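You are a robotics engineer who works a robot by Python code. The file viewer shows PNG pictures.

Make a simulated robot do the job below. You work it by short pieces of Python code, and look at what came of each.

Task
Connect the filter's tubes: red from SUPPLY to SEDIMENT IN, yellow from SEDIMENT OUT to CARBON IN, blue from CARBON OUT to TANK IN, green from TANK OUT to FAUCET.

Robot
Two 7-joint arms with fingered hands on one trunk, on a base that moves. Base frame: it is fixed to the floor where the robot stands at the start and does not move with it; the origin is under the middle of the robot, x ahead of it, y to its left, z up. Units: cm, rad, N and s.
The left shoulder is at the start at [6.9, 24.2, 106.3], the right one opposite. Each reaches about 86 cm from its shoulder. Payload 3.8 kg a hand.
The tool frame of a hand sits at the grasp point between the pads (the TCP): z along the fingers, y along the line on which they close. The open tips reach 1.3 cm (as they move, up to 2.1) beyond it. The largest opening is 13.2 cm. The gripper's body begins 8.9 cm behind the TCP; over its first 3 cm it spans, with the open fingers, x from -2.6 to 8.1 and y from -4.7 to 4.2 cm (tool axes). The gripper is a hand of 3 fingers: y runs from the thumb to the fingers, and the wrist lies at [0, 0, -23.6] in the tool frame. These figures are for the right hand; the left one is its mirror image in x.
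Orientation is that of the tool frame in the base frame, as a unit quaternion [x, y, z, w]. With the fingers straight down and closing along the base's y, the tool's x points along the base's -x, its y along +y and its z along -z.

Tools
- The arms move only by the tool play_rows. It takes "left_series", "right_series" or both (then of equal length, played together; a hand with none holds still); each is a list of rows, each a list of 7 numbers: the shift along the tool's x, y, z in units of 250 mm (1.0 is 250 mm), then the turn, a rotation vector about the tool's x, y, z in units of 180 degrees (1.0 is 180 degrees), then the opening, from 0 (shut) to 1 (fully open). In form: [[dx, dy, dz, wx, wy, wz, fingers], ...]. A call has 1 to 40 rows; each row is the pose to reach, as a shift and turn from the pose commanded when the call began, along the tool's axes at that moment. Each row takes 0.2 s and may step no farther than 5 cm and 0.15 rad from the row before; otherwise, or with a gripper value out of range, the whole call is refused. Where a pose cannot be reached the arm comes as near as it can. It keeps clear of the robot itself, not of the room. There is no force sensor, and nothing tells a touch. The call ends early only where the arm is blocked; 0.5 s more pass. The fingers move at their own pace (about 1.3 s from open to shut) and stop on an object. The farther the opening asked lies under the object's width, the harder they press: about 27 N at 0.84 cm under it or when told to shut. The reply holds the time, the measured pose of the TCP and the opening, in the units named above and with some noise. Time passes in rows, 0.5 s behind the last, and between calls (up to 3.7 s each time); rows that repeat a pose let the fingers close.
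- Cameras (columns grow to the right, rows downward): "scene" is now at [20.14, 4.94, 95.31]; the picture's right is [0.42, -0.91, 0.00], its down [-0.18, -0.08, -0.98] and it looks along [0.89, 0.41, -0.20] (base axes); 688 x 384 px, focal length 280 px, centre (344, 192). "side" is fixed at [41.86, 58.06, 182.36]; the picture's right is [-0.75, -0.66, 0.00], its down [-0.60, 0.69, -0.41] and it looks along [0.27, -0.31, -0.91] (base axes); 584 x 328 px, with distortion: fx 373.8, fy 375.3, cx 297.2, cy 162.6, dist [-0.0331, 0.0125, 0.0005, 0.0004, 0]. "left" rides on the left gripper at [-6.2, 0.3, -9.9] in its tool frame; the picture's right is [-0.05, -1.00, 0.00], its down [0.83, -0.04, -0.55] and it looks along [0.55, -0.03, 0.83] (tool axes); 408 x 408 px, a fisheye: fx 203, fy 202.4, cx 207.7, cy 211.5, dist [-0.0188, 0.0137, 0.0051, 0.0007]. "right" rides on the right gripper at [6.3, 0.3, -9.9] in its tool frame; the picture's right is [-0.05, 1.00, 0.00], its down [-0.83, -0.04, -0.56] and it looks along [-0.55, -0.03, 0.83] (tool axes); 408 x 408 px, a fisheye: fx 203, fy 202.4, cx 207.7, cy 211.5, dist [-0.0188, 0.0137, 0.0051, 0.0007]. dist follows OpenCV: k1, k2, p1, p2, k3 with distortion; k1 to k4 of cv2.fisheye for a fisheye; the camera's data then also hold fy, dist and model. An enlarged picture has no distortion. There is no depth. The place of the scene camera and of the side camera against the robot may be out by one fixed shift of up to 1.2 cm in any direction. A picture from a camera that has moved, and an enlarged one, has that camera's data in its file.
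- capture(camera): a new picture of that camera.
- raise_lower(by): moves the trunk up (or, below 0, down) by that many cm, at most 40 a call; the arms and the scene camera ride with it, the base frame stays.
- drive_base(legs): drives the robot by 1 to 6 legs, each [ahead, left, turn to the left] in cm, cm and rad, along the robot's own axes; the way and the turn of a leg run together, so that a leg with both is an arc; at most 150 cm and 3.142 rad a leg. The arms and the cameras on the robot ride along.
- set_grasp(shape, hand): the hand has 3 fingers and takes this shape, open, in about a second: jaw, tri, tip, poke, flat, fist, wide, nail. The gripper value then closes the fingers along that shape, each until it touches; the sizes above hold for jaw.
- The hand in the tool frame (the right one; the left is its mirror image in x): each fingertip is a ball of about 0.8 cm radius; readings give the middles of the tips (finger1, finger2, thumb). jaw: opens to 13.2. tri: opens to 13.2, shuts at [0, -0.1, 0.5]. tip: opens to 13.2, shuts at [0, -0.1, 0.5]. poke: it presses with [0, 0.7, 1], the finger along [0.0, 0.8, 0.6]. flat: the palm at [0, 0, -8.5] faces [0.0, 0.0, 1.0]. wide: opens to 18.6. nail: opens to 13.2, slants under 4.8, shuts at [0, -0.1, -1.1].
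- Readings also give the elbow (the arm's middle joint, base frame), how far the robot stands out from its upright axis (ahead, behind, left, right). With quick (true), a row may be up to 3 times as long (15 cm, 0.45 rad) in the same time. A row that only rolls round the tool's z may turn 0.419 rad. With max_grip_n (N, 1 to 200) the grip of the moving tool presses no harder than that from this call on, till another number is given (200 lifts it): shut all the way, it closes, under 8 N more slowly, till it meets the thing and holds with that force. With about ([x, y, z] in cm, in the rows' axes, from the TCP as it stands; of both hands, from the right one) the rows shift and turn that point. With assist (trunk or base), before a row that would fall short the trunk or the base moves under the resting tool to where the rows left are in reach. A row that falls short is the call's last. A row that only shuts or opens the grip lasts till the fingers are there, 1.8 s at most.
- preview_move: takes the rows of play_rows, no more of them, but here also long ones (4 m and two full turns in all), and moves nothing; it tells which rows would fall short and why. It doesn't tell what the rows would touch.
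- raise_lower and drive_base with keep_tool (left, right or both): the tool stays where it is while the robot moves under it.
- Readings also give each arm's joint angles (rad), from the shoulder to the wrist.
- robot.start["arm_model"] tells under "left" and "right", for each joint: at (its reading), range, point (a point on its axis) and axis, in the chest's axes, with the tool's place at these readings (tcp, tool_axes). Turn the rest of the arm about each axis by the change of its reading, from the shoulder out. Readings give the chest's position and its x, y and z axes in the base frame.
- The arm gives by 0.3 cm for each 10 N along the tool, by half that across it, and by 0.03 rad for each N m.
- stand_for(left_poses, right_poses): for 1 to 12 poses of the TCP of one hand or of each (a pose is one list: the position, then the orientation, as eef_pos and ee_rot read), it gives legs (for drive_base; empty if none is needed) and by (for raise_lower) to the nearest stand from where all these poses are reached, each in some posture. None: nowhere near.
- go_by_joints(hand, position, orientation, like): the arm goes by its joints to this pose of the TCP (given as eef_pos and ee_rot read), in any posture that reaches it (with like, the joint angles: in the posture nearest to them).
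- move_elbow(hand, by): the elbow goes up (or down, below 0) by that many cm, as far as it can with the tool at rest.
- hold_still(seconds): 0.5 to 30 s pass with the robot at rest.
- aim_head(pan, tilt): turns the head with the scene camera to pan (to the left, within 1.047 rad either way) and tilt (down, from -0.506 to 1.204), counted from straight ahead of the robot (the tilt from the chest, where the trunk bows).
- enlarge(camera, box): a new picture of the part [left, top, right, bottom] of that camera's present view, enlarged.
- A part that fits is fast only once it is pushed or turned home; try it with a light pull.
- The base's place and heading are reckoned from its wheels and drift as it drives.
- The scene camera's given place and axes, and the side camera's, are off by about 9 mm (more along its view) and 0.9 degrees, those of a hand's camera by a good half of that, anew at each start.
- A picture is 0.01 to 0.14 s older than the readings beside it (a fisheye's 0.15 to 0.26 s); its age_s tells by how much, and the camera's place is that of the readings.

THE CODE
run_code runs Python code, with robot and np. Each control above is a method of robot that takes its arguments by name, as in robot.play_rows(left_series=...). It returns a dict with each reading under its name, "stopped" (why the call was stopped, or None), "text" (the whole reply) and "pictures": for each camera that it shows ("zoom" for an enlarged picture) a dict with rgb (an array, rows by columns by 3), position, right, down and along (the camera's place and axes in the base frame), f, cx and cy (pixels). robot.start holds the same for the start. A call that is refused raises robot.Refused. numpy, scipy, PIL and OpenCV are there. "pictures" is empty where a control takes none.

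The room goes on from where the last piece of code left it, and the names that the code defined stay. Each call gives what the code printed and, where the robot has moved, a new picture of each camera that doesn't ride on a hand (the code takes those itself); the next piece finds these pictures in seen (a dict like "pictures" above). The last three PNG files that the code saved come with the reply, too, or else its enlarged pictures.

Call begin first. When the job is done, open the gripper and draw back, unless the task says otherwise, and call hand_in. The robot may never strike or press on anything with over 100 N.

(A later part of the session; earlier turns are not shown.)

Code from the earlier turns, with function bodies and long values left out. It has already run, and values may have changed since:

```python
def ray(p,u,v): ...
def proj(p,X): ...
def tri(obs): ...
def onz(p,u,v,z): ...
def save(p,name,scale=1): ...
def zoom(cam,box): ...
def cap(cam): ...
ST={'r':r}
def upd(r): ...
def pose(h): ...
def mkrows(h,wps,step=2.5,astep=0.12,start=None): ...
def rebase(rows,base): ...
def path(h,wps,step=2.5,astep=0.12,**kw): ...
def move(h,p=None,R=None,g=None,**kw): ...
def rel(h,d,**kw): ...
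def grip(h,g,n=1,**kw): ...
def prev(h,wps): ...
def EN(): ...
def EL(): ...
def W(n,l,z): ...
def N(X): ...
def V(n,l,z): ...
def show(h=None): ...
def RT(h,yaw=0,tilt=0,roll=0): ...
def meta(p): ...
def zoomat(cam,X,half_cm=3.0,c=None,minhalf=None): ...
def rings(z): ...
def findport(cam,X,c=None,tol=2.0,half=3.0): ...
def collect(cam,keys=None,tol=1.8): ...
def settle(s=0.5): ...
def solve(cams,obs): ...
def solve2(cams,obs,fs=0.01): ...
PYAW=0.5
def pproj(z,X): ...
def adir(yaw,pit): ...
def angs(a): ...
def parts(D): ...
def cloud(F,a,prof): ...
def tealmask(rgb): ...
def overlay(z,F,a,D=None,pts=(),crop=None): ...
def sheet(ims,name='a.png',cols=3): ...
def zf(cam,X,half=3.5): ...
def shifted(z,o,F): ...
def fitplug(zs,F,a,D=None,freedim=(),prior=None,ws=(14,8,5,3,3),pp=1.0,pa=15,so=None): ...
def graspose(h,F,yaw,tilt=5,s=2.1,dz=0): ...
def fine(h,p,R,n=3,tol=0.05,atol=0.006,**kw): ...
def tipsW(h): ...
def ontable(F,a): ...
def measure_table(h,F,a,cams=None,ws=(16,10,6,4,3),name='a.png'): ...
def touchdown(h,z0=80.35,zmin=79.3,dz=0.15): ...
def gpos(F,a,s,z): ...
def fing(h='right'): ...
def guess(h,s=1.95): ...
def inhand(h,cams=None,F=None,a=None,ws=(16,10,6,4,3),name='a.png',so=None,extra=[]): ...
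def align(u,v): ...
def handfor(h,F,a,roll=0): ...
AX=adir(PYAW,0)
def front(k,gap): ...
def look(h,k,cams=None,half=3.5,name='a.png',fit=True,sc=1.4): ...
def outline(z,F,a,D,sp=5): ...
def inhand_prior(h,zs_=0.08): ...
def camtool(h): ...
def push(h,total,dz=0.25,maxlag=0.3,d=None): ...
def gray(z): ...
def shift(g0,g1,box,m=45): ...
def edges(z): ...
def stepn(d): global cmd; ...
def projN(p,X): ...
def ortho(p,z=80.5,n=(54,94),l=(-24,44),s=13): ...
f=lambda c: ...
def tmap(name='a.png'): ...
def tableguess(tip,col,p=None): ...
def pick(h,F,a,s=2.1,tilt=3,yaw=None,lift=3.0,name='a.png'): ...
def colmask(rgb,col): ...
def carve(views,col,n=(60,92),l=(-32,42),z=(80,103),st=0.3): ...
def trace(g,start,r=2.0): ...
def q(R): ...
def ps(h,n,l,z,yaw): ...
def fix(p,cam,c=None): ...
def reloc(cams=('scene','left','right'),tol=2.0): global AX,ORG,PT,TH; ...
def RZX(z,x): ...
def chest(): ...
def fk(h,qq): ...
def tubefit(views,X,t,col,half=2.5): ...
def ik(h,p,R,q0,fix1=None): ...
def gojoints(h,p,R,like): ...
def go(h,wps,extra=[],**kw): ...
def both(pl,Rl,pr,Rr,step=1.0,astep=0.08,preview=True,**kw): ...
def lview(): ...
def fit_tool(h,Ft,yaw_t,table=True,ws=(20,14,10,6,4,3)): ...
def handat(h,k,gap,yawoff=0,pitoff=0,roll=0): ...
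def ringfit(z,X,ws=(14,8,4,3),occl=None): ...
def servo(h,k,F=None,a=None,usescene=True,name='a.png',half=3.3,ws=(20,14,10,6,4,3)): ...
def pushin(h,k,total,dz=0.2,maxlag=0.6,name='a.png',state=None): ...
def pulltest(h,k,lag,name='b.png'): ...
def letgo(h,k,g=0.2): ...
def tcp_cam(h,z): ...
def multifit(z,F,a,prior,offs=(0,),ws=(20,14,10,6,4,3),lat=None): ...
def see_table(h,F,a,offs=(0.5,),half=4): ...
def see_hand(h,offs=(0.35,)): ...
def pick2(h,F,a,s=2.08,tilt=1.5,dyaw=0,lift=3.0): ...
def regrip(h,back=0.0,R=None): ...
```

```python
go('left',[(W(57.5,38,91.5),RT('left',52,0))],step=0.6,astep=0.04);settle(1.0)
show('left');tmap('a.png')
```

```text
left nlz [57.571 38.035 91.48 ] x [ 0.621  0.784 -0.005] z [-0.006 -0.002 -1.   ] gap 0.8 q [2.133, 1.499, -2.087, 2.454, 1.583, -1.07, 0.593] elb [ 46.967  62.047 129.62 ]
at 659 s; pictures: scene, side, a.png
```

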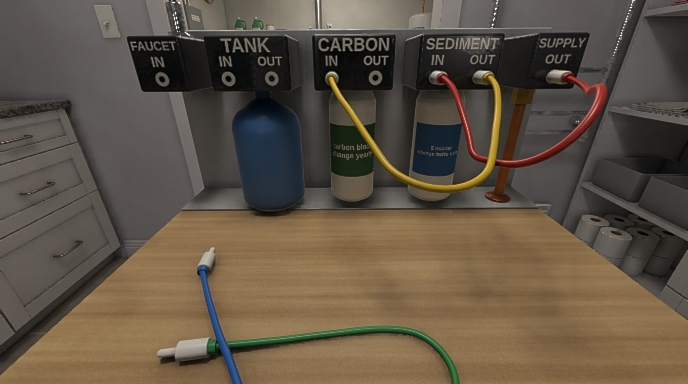

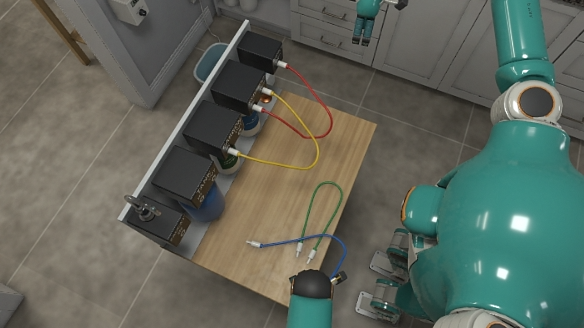

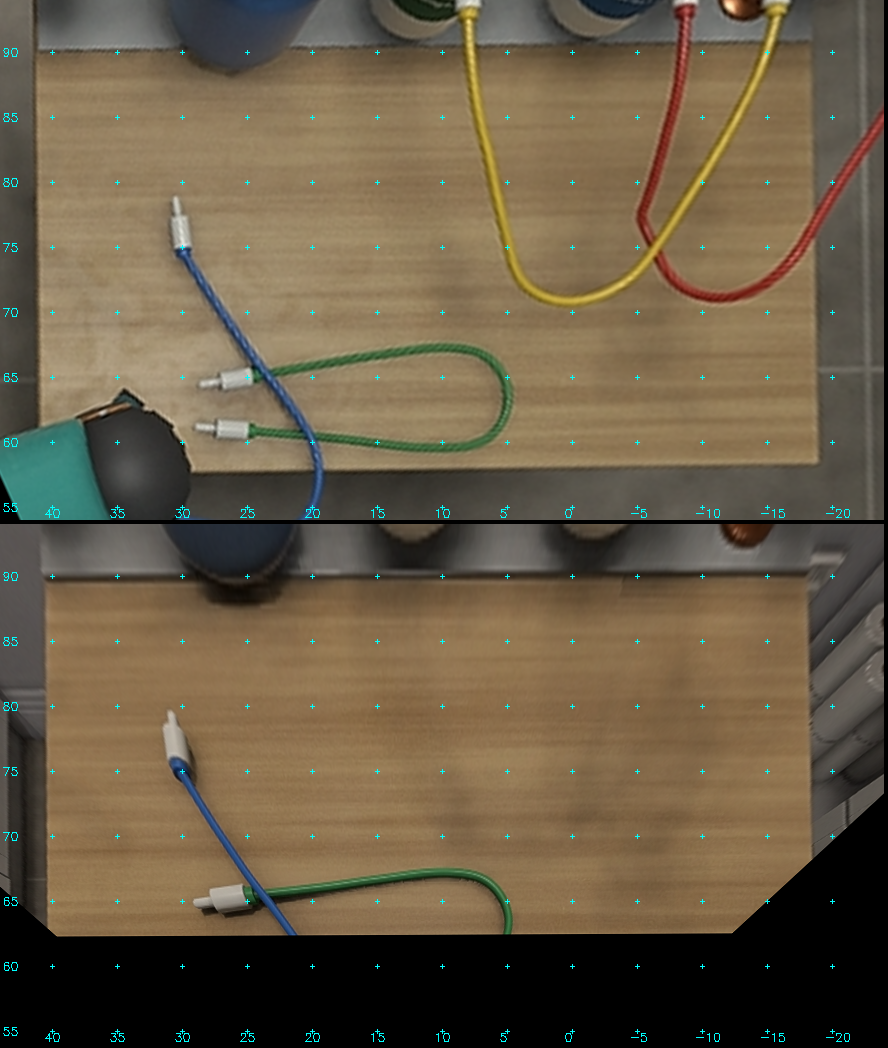

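```python
print([j['range'] for j in robot.start['arm_model']['left']['joints']] if 'joints' in robot.start['arm_model']['left'] else robot.start['arm_model']['left'])
F2,a2=tableguess((213,248),(203,268))
F2,a2,_,im=see_table('scene',F2,a2,half=3.5)
sheet([im],'b.png')
print(prev('right',[(W(72,0,112),RT('right',8,1.5)),(W(74,28,108),RT('right',8,1.5)),(gpos(F2,a2,2.1,84),RT('right',10,1.5)),(gpos(F2,a2,2.1,81),RT('right',10,1.5))]))
print({k:v for k,v in ST['r'].items() if 'chest' in k or 'base' in k or 'trunk' in k or 'stand' in k})
```

```text
{'at': [0.52587, 2.35427, 0.67178, 1.68634, -0.64263, 1.98357, -0.83444], 'range': [[-1.15192, 2.96706], [-0.40143, 2.56563], [-2.56563, 2.56563], [0.03491, 2.51327], [-2.86234, 2.86234], [-2.00713, 2.00713], [-3.00197, 3.00197]], 'point': [[2.0, 17.39, 0.0], [3.02, 24.21, 0.26], [0.77, 31.24, 6.51], [-3.31, 46.07, 23.29], [0.18, 42.18, 31.78], [8.77, 29.77, 45.25], [11.26, 29.76, 40.35]], 'axis': [[0.0, -0.9553, -0.2955], [0.8649, -0.1483, 0.4796], [0.2333, -0.727, -0.6457], [0.8862, 0.4324, -0.1666], [-0.4245, 0.6136, -0.6658], [0.5981, 0.7421, 0.3026], [-0.4523, 0.0009, 0.8918]], 'slides': [False, False, False, False, False, False, False], 'tcp': [19.46, 29.74, 24.17], 'tool_axes': [[-0.8918, -0.0017, -0.4523], [-0.0011, 1.0, -0.0016], [0.4523, -0.0009, -0.8918]]}
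guess tip [79.032 30.533 80.75 ] yaw 7.472592578733132 len 3.90333306686457
scene plug [77.168 29.699 80.757] [10.6 -2. ] ([120], 0.38) 
every row is in reach
right fingertips at the last pose, as now bent (base frame): [[60.8, 51.9, 82.0], [63.0, 53.0, 82.1], [63.7, 48.9, 82.1]]
{'trunk travel left (down, up)': [-45.4, 2.8], 'stands out': [48.1, 28.0, 56.7, 59.0], 'chest position': [22.0, 20.18, 116.19], 'chest axes': [[0.9233, 0.3033, -0.2356], [-0.3121, 0.9501, 0.0], [0.2239, 0.0735, 0.9718]]}
at 662 s; pictures: scene, side, b.png
```

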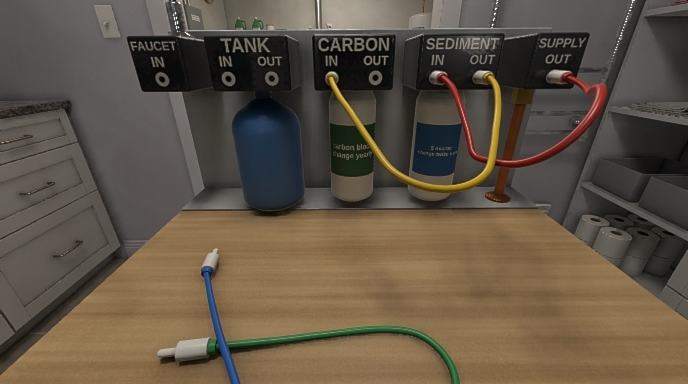

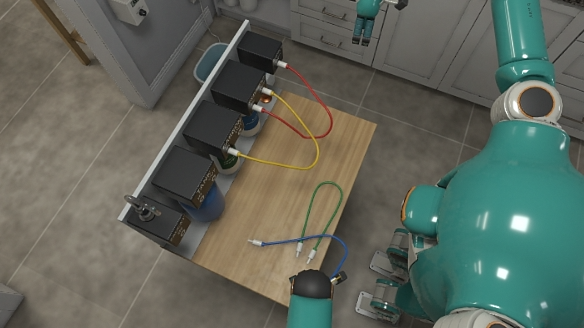

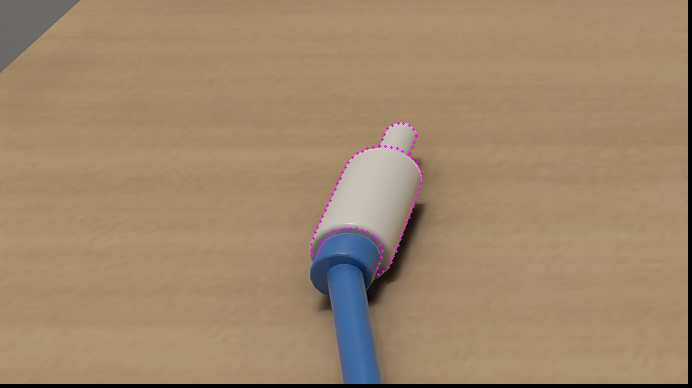

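```python
go('right',[(W(72,0,111),RT('right',10,1.5),0.19),(W(74,28,106),RT('right',12,1.5),0.19)],step=2.5)
go('right',[(gpos(F2,a2,2.1,84),RT('right',12,1.5),0.19)],step=1.8);settle()
show()
F2,a2,p_,im=see_table('right',F2,a2);sheet([im],'a.png')
```

```text
left nlz [57.574 38.044 91.48 ] x [ 0.621  0.784 -0.005] z [-0.006 -0.002 -1.   ] gap 0.8 q [2.175, 1.503, -2.115, 2.459, 1.59, -1.065, 0.592] elb [ 46.912  62.233 129.35 ]
right nlz [75.222 29.266 83.98 ] x [-0.979 -0.204 -0.022] z [ 0.021  0.011 -1.   ] gap 2.39 q [1.806, 0.009, -1.484, 0.824, 1.607, -1.346, -0.592] elb [ 61.186   3.132 113.31 ]
right plug [77.097 29.263 80.71 ] [ 9.4 -0.3] ([125], 0.11) ('tool', array([-1.808, -0.443,  3.123]))
at 671 s; pictures: scene, side, a.png
```

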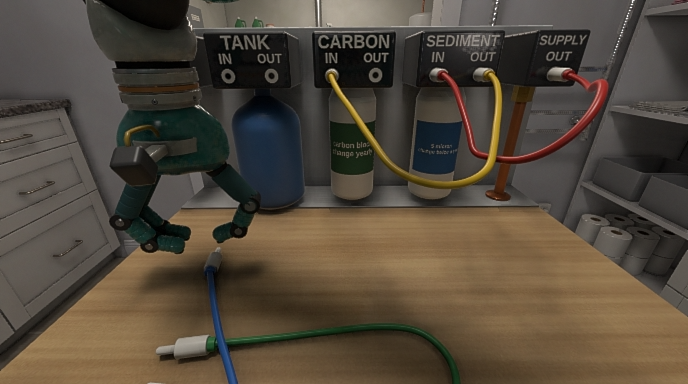

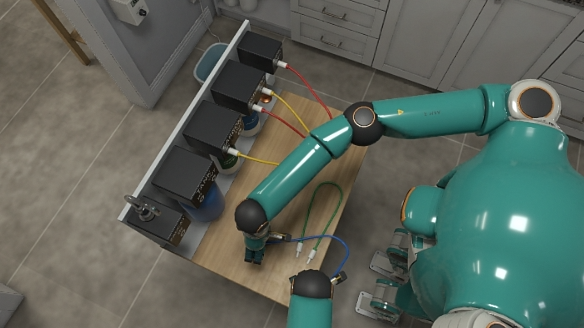

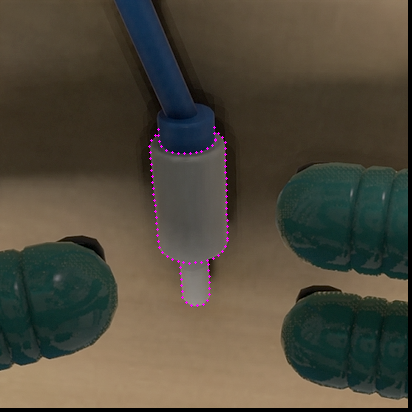

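```python
pick2('right',F2,a2,dyaw=2,lift=3)
show()
```

```text
right plug [76.985 29.088 80.727] [ 9.6 -0.3] ([124], 0.09) ('tool', array([-1.662, -0.591,  3.113]))
right plug [76.784 29.056 80.788] [9.6 0.3] ([123], 0.16) ('tool', array([-2.038, -0.379, -0.161]))
touch [80.6  80.35 80.24 80.   79.93 79.86 79.75 79.7  79.64] 0.24
right in hand [-1.726 -0.224 -1.084] [-0.996 -0.084  0.022] ([107], 0.46) [[1.24, 1.09, -1.2], [-1.19, 1.14, -1.26], [0.06, -1.37, -1.27]]
right in hand [-1.819 -0.219 -0.978] [-0.997 -0.08   0.004] ([108], 0.45) [[1.24, 1.09, -1.2], [-1.19, 1.14, -1.26], [0.06, -1.37, -1.27]]
left nlz [57.574 38.044 91.49 ] x [ 0.621  0.784 -0.005] z [-0.006 -0.002 -1.   ] gap 0.8 q [2.178, 1.506, -2.115, 2.461, 1.592, -1.068, 0.592] elb [ 47.085  62.25  129.36 ]
right nlz [75.102 28.275 82.38 ] x [-0.98  -0.196 -0.03 ] z [ 0.03   0.002 -1.   ] gap 0.91 q [1.787, 0.024, -1.51, 0.859, 1.59, -1.323, -0.562] elb [ 61.264   2.203 112.69 ]
at 687 s; pictures: scene, side, a.png
```

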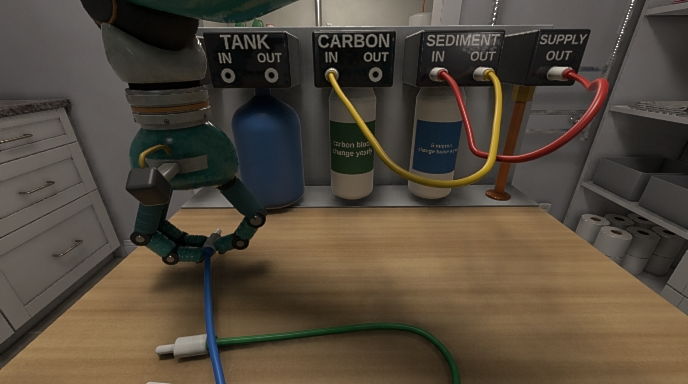

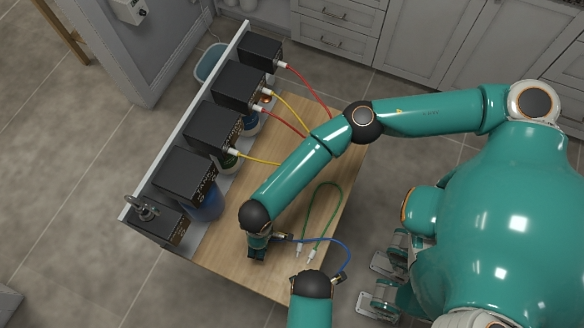

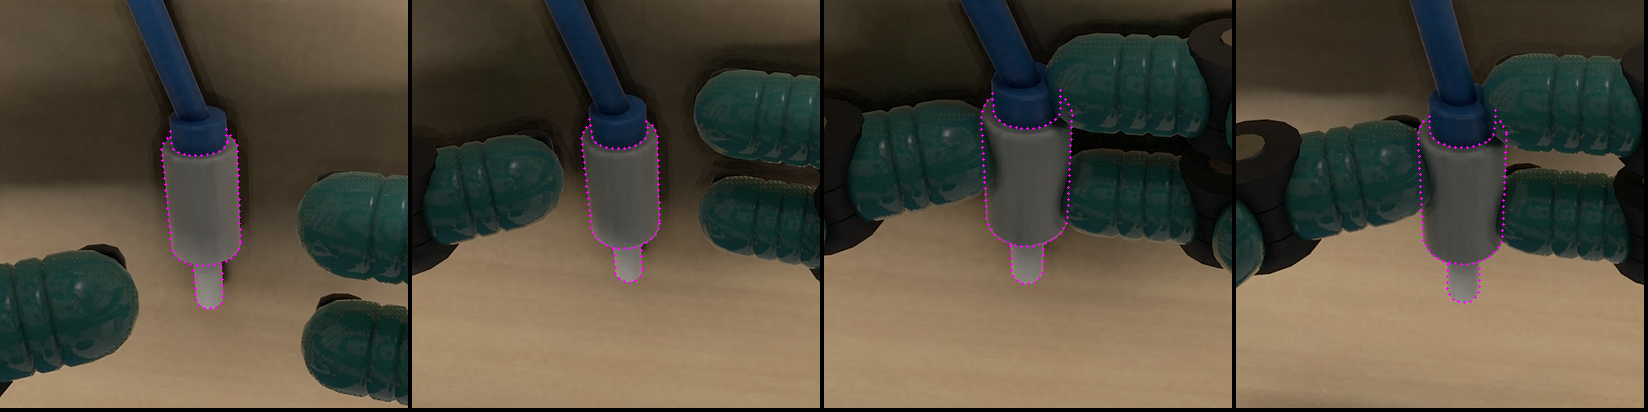

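```python
both(W(60,38,96),RT('left',45,0),W(74.5,26,92),RT('right',8,1.5),step=0.8)
both(W(68,39,106),RT('left',20,0),W(73,20,107),RT('right',2,0),step=1.0);settle(1.0)
show()
sheet([see_hand('left'),see_hand('right')],'a.png')
```

```text
left nlz [ 67.999  39.127 106.06 ] x [0.937 0.349 0.004] z [ 0.006 -0.004 -1.   ] gap 0.8 q [2.356, 1.459, -1.902, 2.004, 2.019, -1.41, -0.337] elb [ 47.065  60.134 133.03 ]
right nlz [ 72.911  19.914 106.99 ] x [-0.999 -0.036 -0.003] z [ 0.003  0.004 -1.   ] gap 0.91 q [2.093, 0.473, -1.309, 1.318, 1.855, -1.648, -0.29] elb [ 62.411  -7.959 127.35 ]
left in hand [ 2.338 -0.309 -0.954] [ 0.989 -0.147 -0.002] ([108], 0.39) [[-1.17, 1.08, -1.06], [1.23, 1.12, -1.13], [-0.01, -1.44, -1.32]]
right in hand [-1.744 -0.234 -1.102] [-0.996 -0.083  0.01 ] ([99], 0.3) [[1.24, 1.09, -1.2], [-1.24, 1.15, -1.11], [0.06, -1.37, -1.27]]
at 695 s; pictures: scene, side, a.png
```

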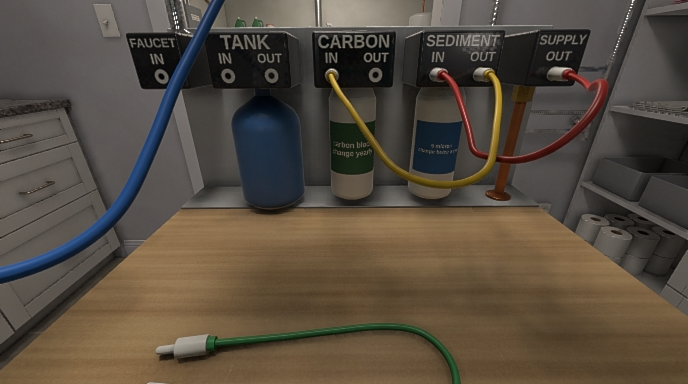

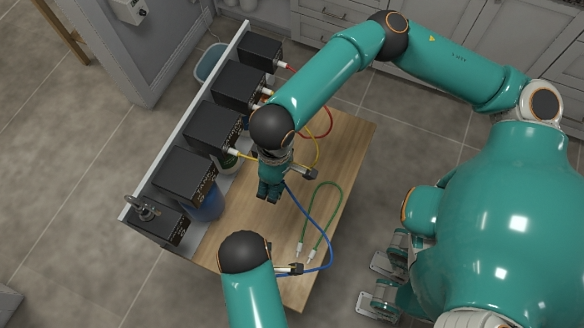

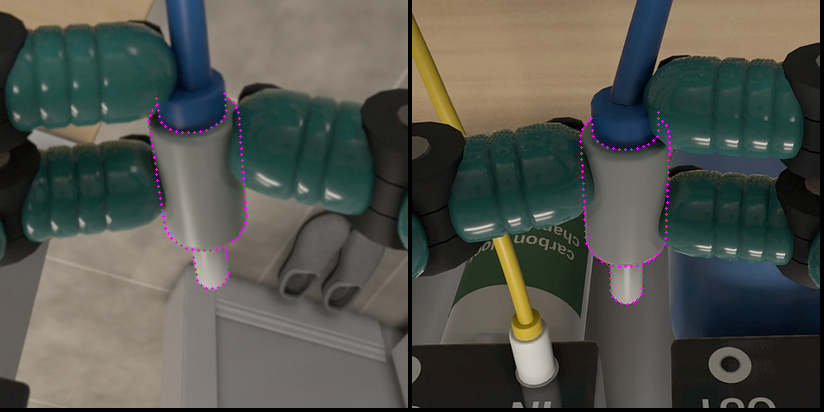

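```python
pr,Rr=handat('right','Co',4.0,roll=20)
print(N(pr))
both(W(74,32,105),RT('left',8,0),pr+V(0,0,4),Rr,step=1.0);settle(0.5)
both(W(77,31,103),RT('left',8,0),pr+V(0,0,0.5),Rr,step=0.8);settle(0.5)
sheet([see_hand('left'),see_hand('right'),cap('right')['rgb']],'b.png')
pr,Rr=handat('right','Co',1.5,roll=20)
go('right',[(pr,Rr)],step=0.7);settle(1.0)
off,a=servo('right','Co')
```

```text
[81.301  9.919 99.525]
left in hand [ 2.284 -0.326 -1.022] [ 0.988 -0.152  0.001] ([113], 0.36) [[-1.17, 1.08, -1.06], [1.23, 1.12, -1.13], [-0.01, -1.44, -1.32]]
right in hand [-1.733 -0.222 -1.076] [-0.997 -0.08   0.013] ([101], 0.34) [[1.24, 1.09, -1.2], [-1.24, 1.15, -1.11], [0.06, -1.37, -1.27]]
fit ([112], 0.37, [0.0, 0.0]) tool F [-1.753 -0.051 -0.926] a [-0.997 -0.072  0.012] | ring shift [ 0.19  0.1  -0.16] 48 | tip-port [-1.83  0.02  0.07] yaw,pitch [0.9 0.2]
at 703 s; pictures: scene, side, b.png, a.png
```

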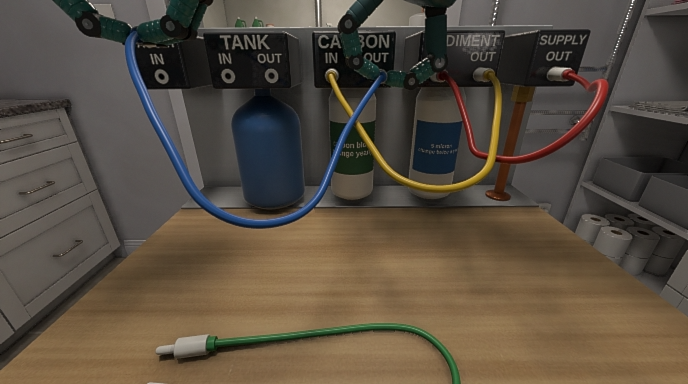

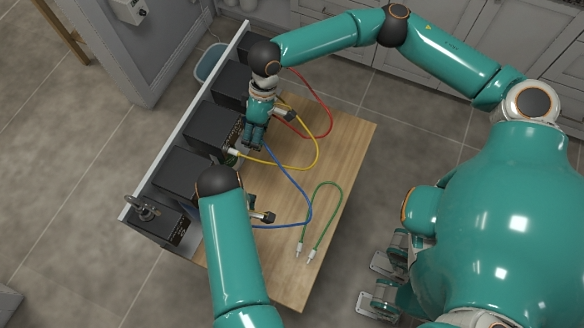

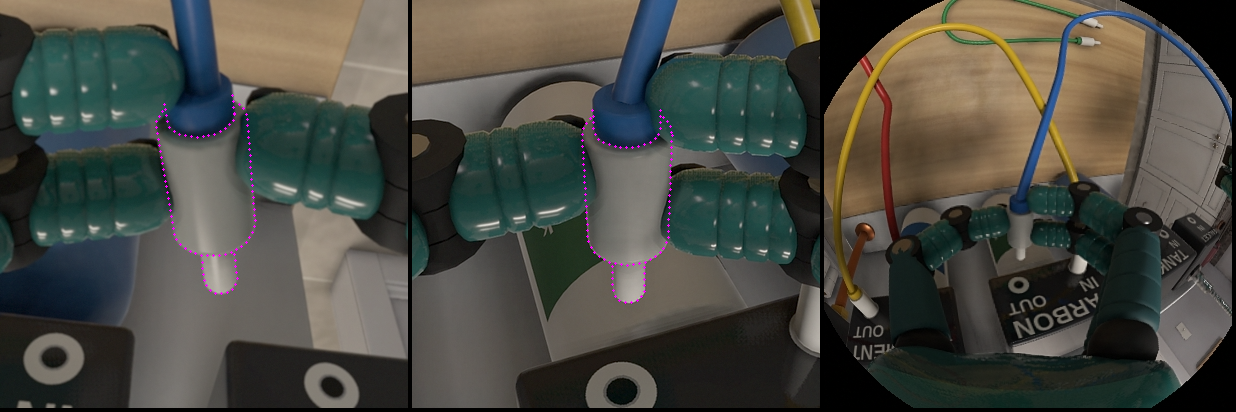

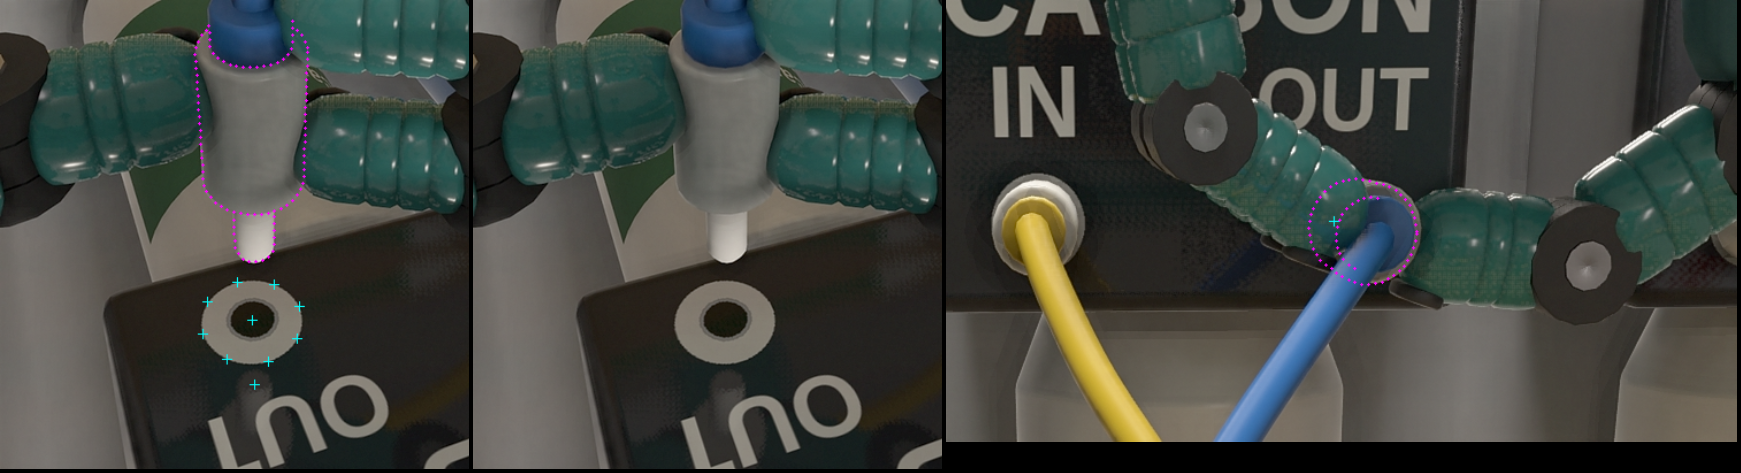

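```python
rel('right',-off-0.45*AX+V(0,0,0.03),step=0.5);settle(1.0)
off,a=servo('right','Co',half=2.4)
```

```text
fit ([155], 0.4, [-0.0, 0.0]) tool F [-1.662 -0.327 -1.093] a [-0.997 -0.076  0.006] | ring shift [ 0.2   0.04 -0.16] 40 | tip-port [-0.43 -0.09  0.13] yaw,pitch [0.6 0.4]
at 705 s; pictures: scene, side, a.png
```

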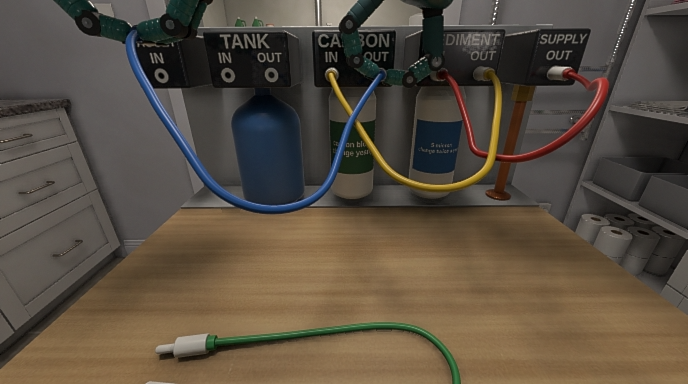

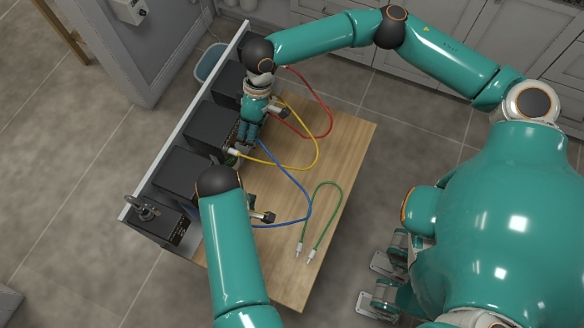

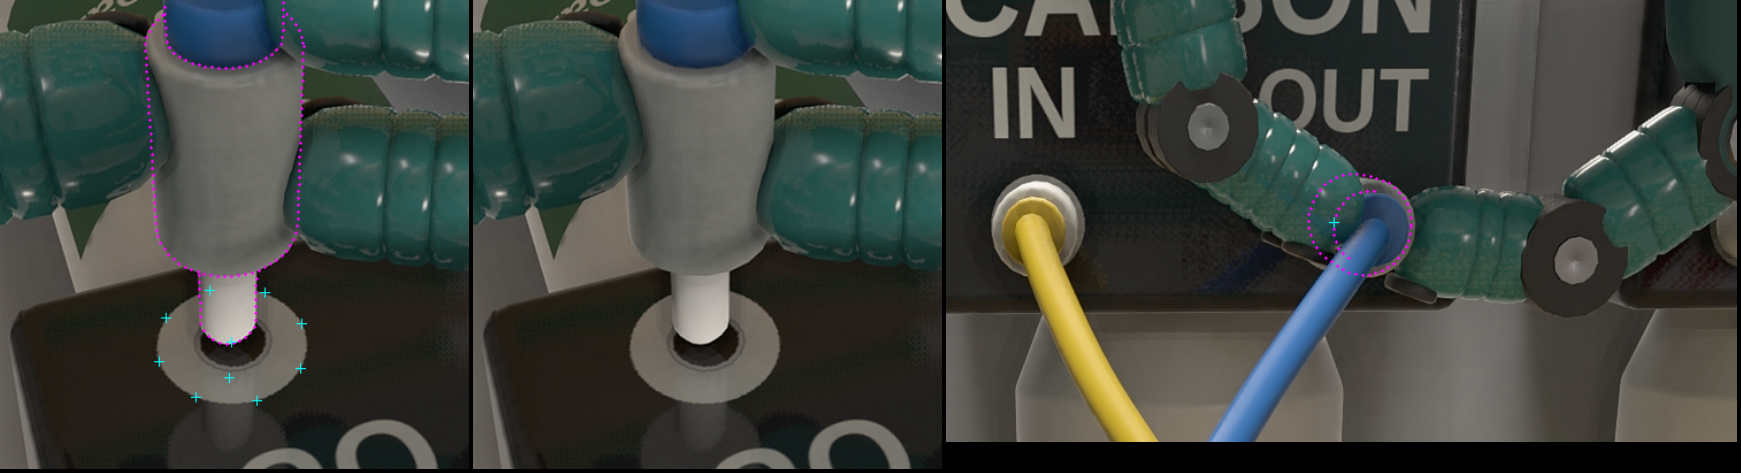

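```python
rel('right',V(0,0.06,-0.05));settle(0.5)
lag=pushin('right','Co',2.4,maxlag=0.62)
```

```text
cmd 0.20 moved [ 0.1  -0.01 -0.06] lag 0.10 0.9
cmd 0.40 moved [ 0.34 -0.07 -0.08] lag 0.06 0.9
cmd 0.60 moved [ 0.55 -0.05 -0.09] lag 0.05 0.9
cmd 0.80 moved [ 0.66 -0.12 -0.12] lag 0.15 0.9
cmd 1.00 moved [ 0.84 -0.18 -0.04] lag 0.16 0.89
cmd 1.20 moved [ 0.98 -0.2  -0.11] lag 0.23 0.89
cmd 1.40 moved [ 1.22 -0.   -0.06] lag 0.18 0.89
cmd 1.60 moved [ 1.26 -0.03 -0.04] lag 0.34 0.89
cmd 1.80 moved [ 1.44 -0.   -0.03] lag 0.36 0.89
cmd 2.00 moved [ 1.52  0.07 -0.08] lag 0.48 0.89
cmd 2.20 moved [ 1.59 -0.06 -0.02] lag 0.61 0.89
cmd 2.40 moved [ 1.89 -0.13 -0.03] lag 0.51 0.89
at 712 s; pictures: scene, side, a.png
```

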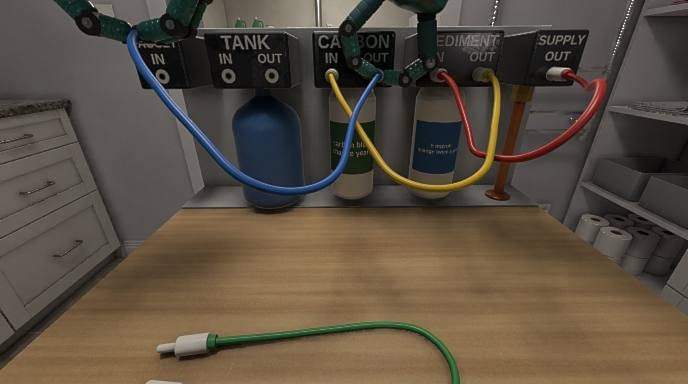

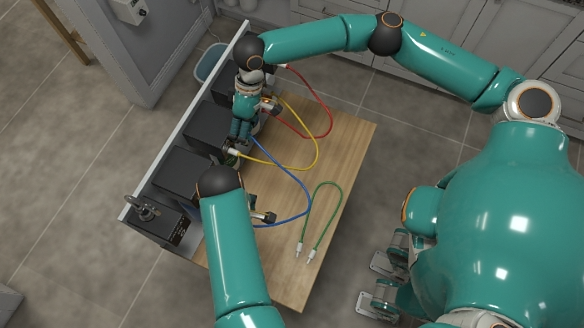

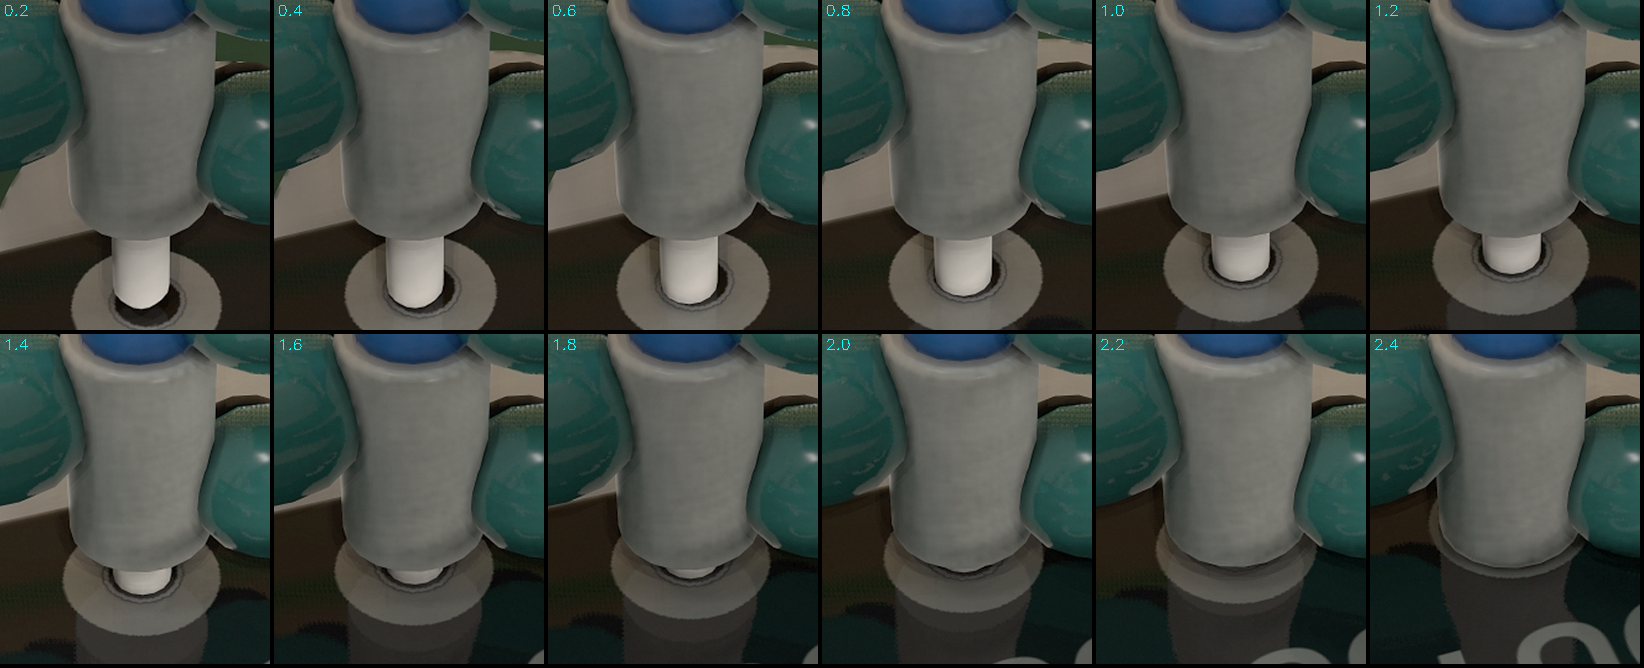

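```python
l2=pushin('right','Co',0.12,dz=0.12,maxlag=0.3,name='a.png');lag+=l2
ims=pulltest('right','Co',lag)
sheet(ims,'b.png')
```

```text
cmd 0.12 moved [0.02 0.04 0.01] lag 0.10 0.89
pull 0.17 moved 0.04
pull 0.34 moved 0.22
pull 0.51 moved 0.15
at 717 s; pictures: scene, side, a.png, b.png
```

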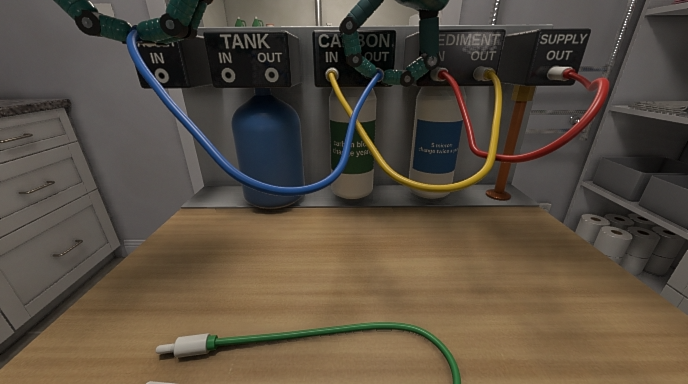

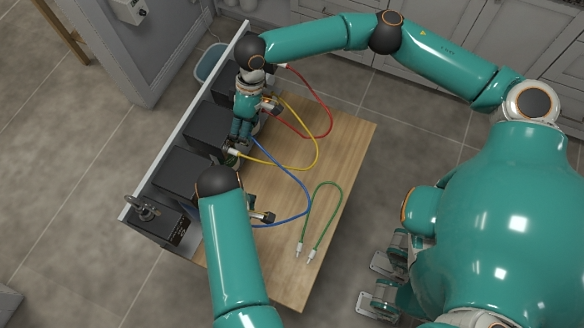

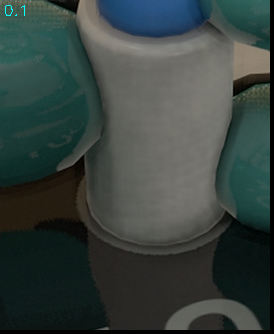

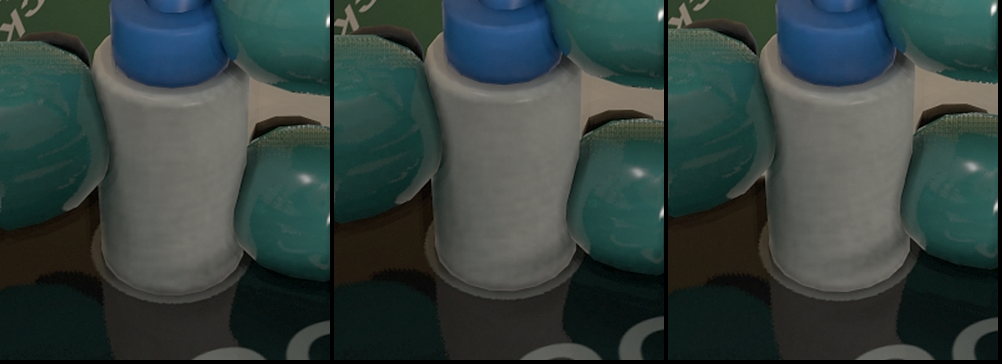

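```python
ims=letgo('right','Co',0.17)
go('right',[(W(74,-4,110),RT('right',5,0))],step=2.0)
ims.append(see_hand('left'))
pl,Rl=handat('left','Ti',4.0)
go('left',[(pl,Rl)],step=0.8);settle(0.5)
ims.append(see_hand('left'));sheet(ims,'b.png')
pl,Rl=handat('left','Ti',1.5)
go('left',[(pl,Rl)],step=0.7);settle(1.0)
off,a=servo('left','Ti')
```

```text
left in hand [ 2.279 -0.329 -1.015] [ 0.988 -0.153  0.003] ([109], 0.38) [[-1.17, 1.08, -1.06], [1.23, 1.12, -1.13], [-0.01, -1.44, -1.32]]
left in hand [ 2.275 -0.331 -1.081] [ 0.989 -0.151 -0.001] ([107], 0.45) [[-1.17, 1.08, -1.06], [1.23, 1.12, -1.13], [-0.01, -1.44, -1.32]]
fit ([115], 0.5, [0.0, 0.0]) tool F [ 1.939 -0.108 -1.025] a [ 0.988 -0.153  0.003] | ring shift [ 0.04 -0.08 -0.01] 48 | tip-port [-2.13 -0.07  0.06] yaw,pitch [0.6 0.1]
at 728 s; pictures: scene, side, b.png, a.png
```

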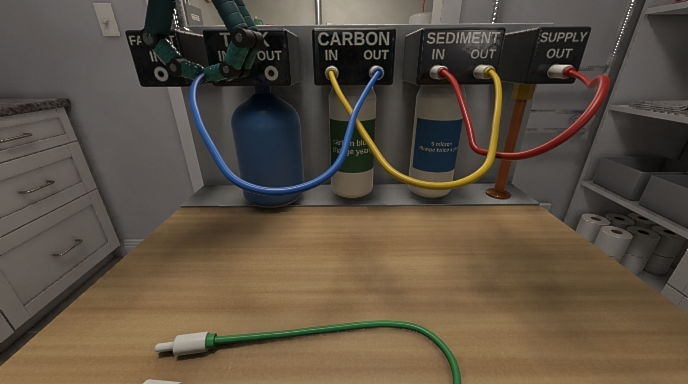

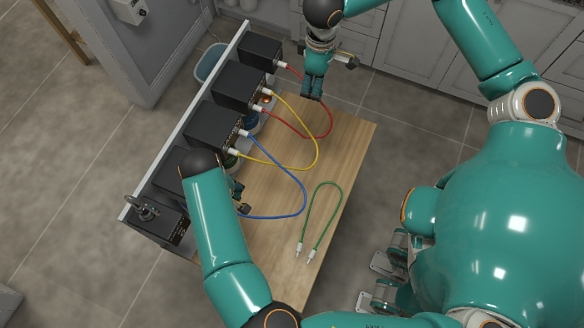

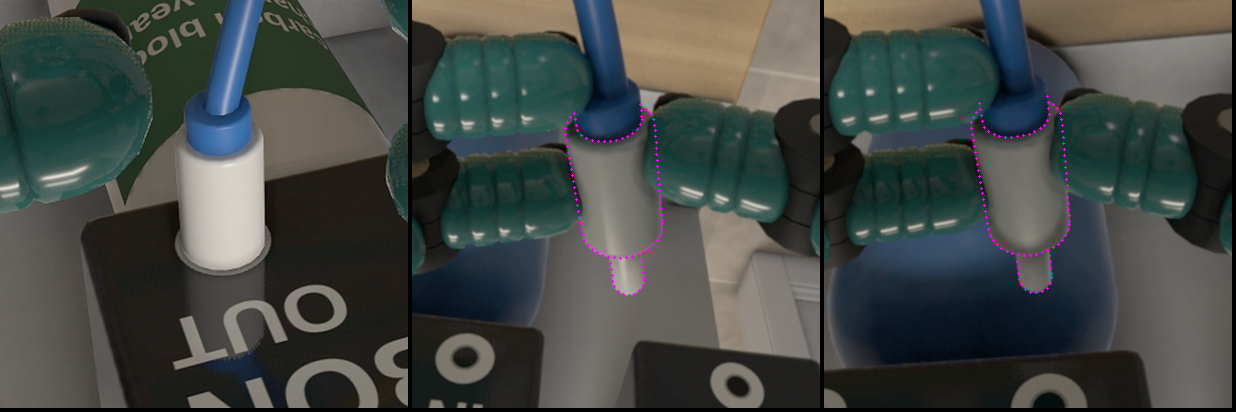

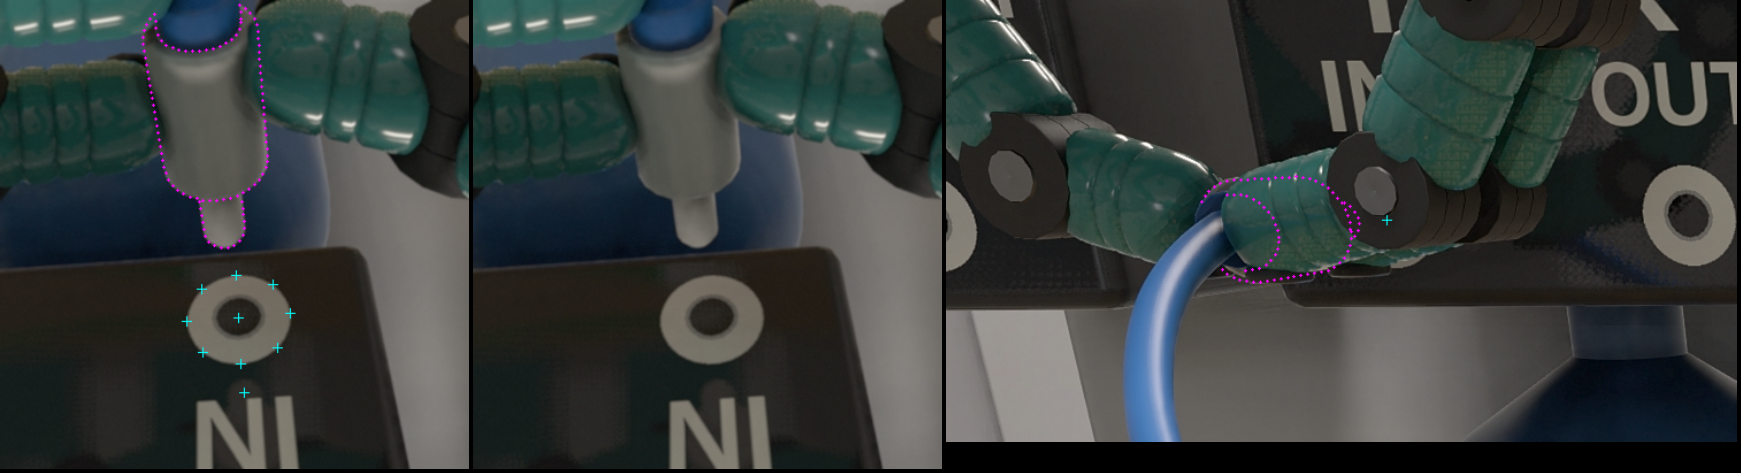

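```python
rel('left',-off-0.5*AX+V(0,0,0.03),step=0.5);settle(1.0)
off,a=servo('left','Ti',half=2.4)
```

```text
fit ([163], 0.44, [0.0, 0.0]) tool F [ 1.862 -0.258 -1.059] a [ 0.988 -0.154  0.008] | ring shift [ 0.09  0.02 -0.11] 40 | tip-port [-0.41  0.04  0.17] yaw,pitch [ 0.6 -0.2]
at 730 s; pictures: scene, side, a.png
```

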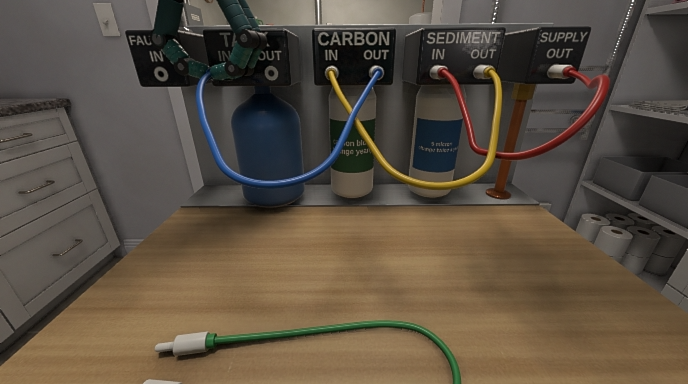

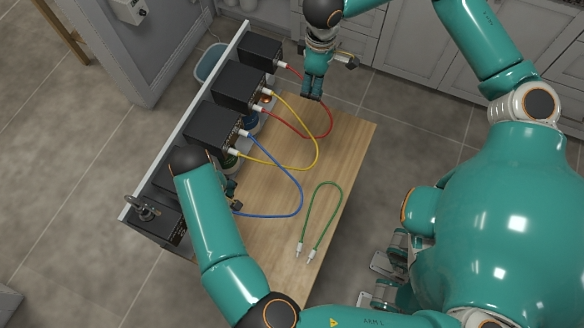

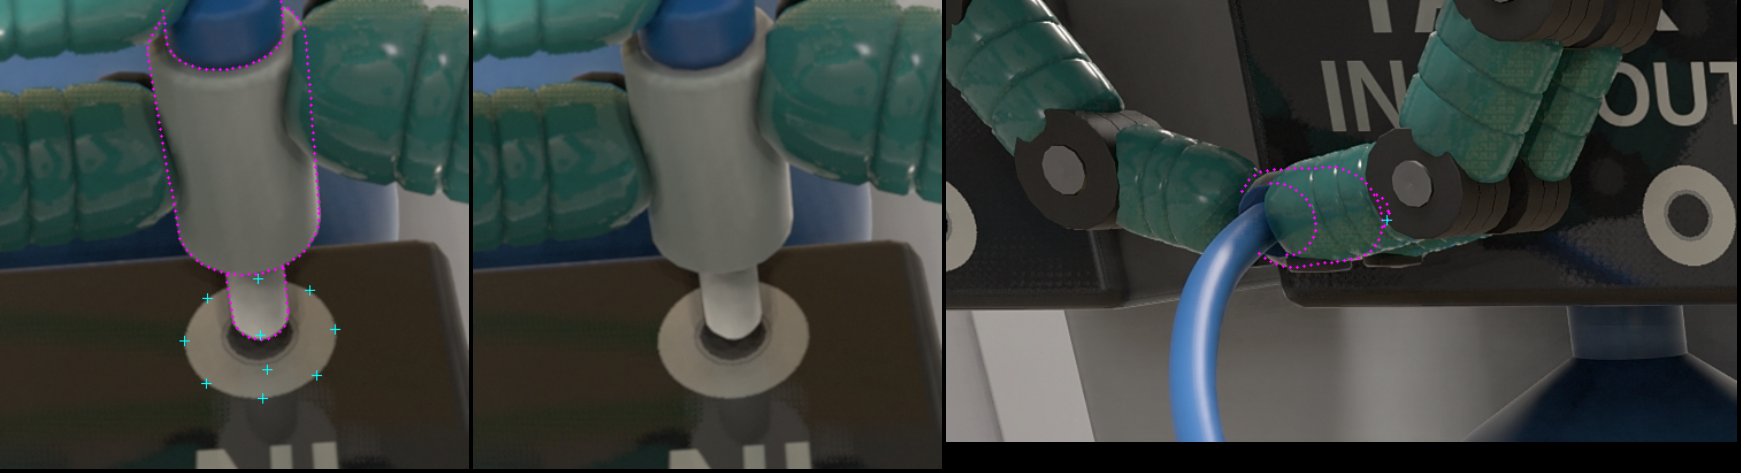

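```python
rel('left',V(0,-0.03,-0.08));settle(0.5)
lag=pushin('left','Ti',2.4,maxlag=0.62)
```

```text
cmd 0.20 moved [ 0.36 -0.01 -0.01] lag -0.16 0.8
cmd 0.40 moved [ 0.42  0.05 -0.03] lag -0.02 0.8
cmd 0.60 moved [ 0.73  0.17 -0.04] lag -0.13 0.8
cmd 0.80 moved [ 0.83  0.23 -0.02] lag -0.03 0.78
cmd 1.00 moved [ 0.9   0.11 -0.13] lag 0.10 0.65
cmd 1.20 moved [1.11 0.03 0.06] lag 0.09 0.64
cmd 1.40 moved [1.32 0.12 0.09] lag 0.08 0.64
cmd 1.60 moved [1.37 0.15 0.1 ] lag 0.23 0.64
cmd 1.80 moved [1.49 0.22 0.08] lag 0.31 0.64
cmd 2.00 moved [1.54 0.24 0.05] lag 0.46 0.64
cmd 2.20 moved [1.54 0.25 0.03] lag 0.66 0.64
at 737 s; pictures: scene, side, a.png
```

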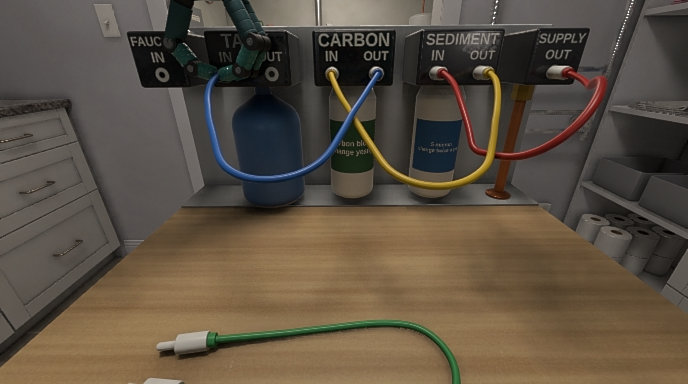

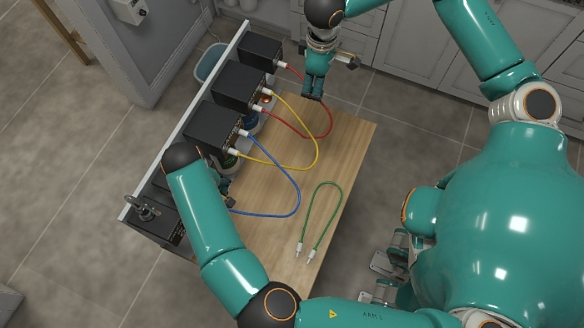

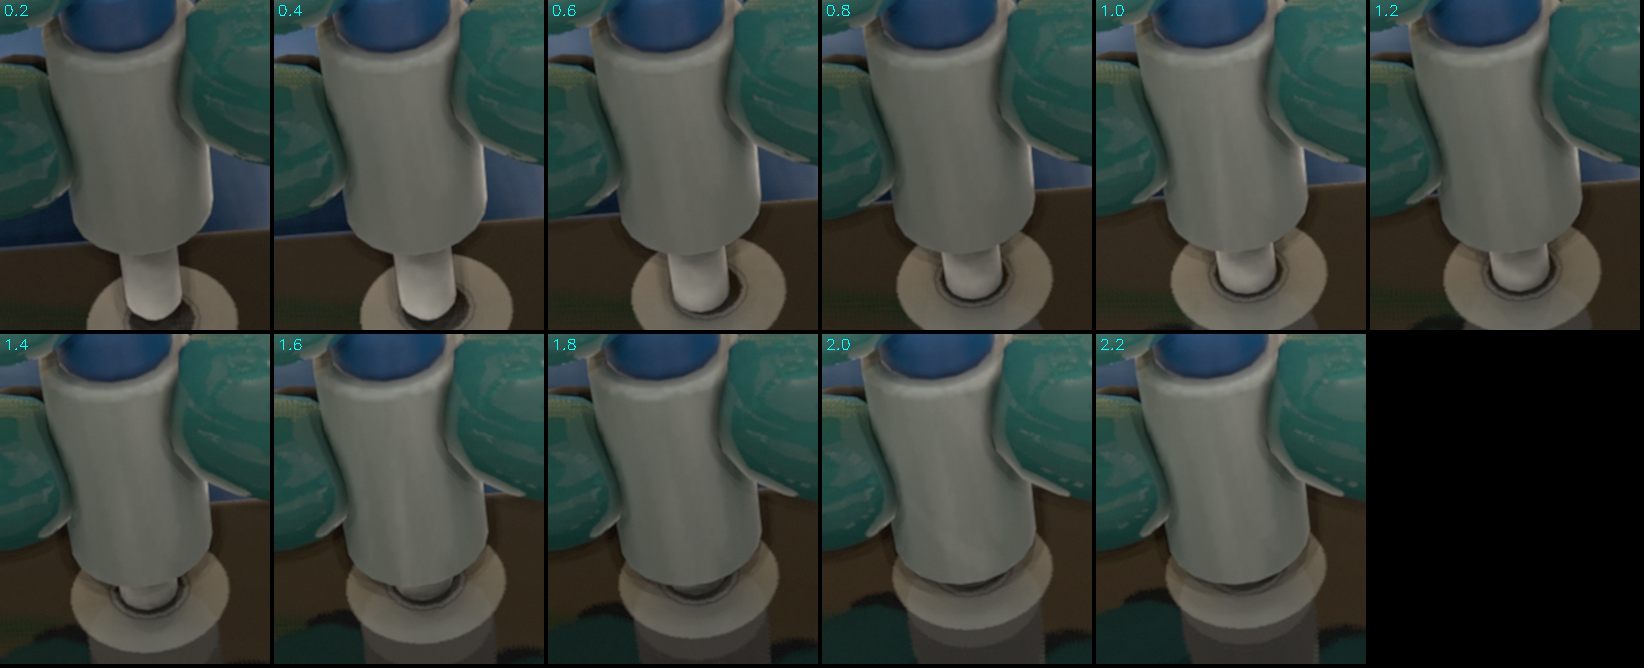

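```python
rel('left',-0.55*AX)
regrip('left',0.15,RT('left',PYAW-2,3))
lag=pushin('left','Ti',1.2,dz=0.15,maxlag=0.64)
```

```text
[[-1.22, 1.0, -1.25], [1.18, 1.19, -1.07], [-0.03, -1.27, -1.36]] 0.81
cmd 0.15 moved [0. 0. 0.] lag 0.15 0.8
cmd 0.30 moved [ 0.02 -0.02 -0.01] lag 0.28 0.8
cmd 0.45 moved [ 0.04 -0.02 -0.01] lag 0.42 0.8
cmd 0.60 moved [ 0.05 -0.03 -0.03] lag 0.55 0.8
cmd 0.75 moved [ 0.19 -0.12 -0.05] lag 0.56 0.8
cmd 0.90 moved [ 0.4  -0.15 -0.03] lag 0.50 0.8
cmd 1.05 moved [ 0.43 -0.15 -0.04] lag 0.63 0.8
cmd 1.20 moved [ 0.45 -0.13 -0.03] lag 0.75 0.8
at 748 s; pictures: scene, side, a.png
```

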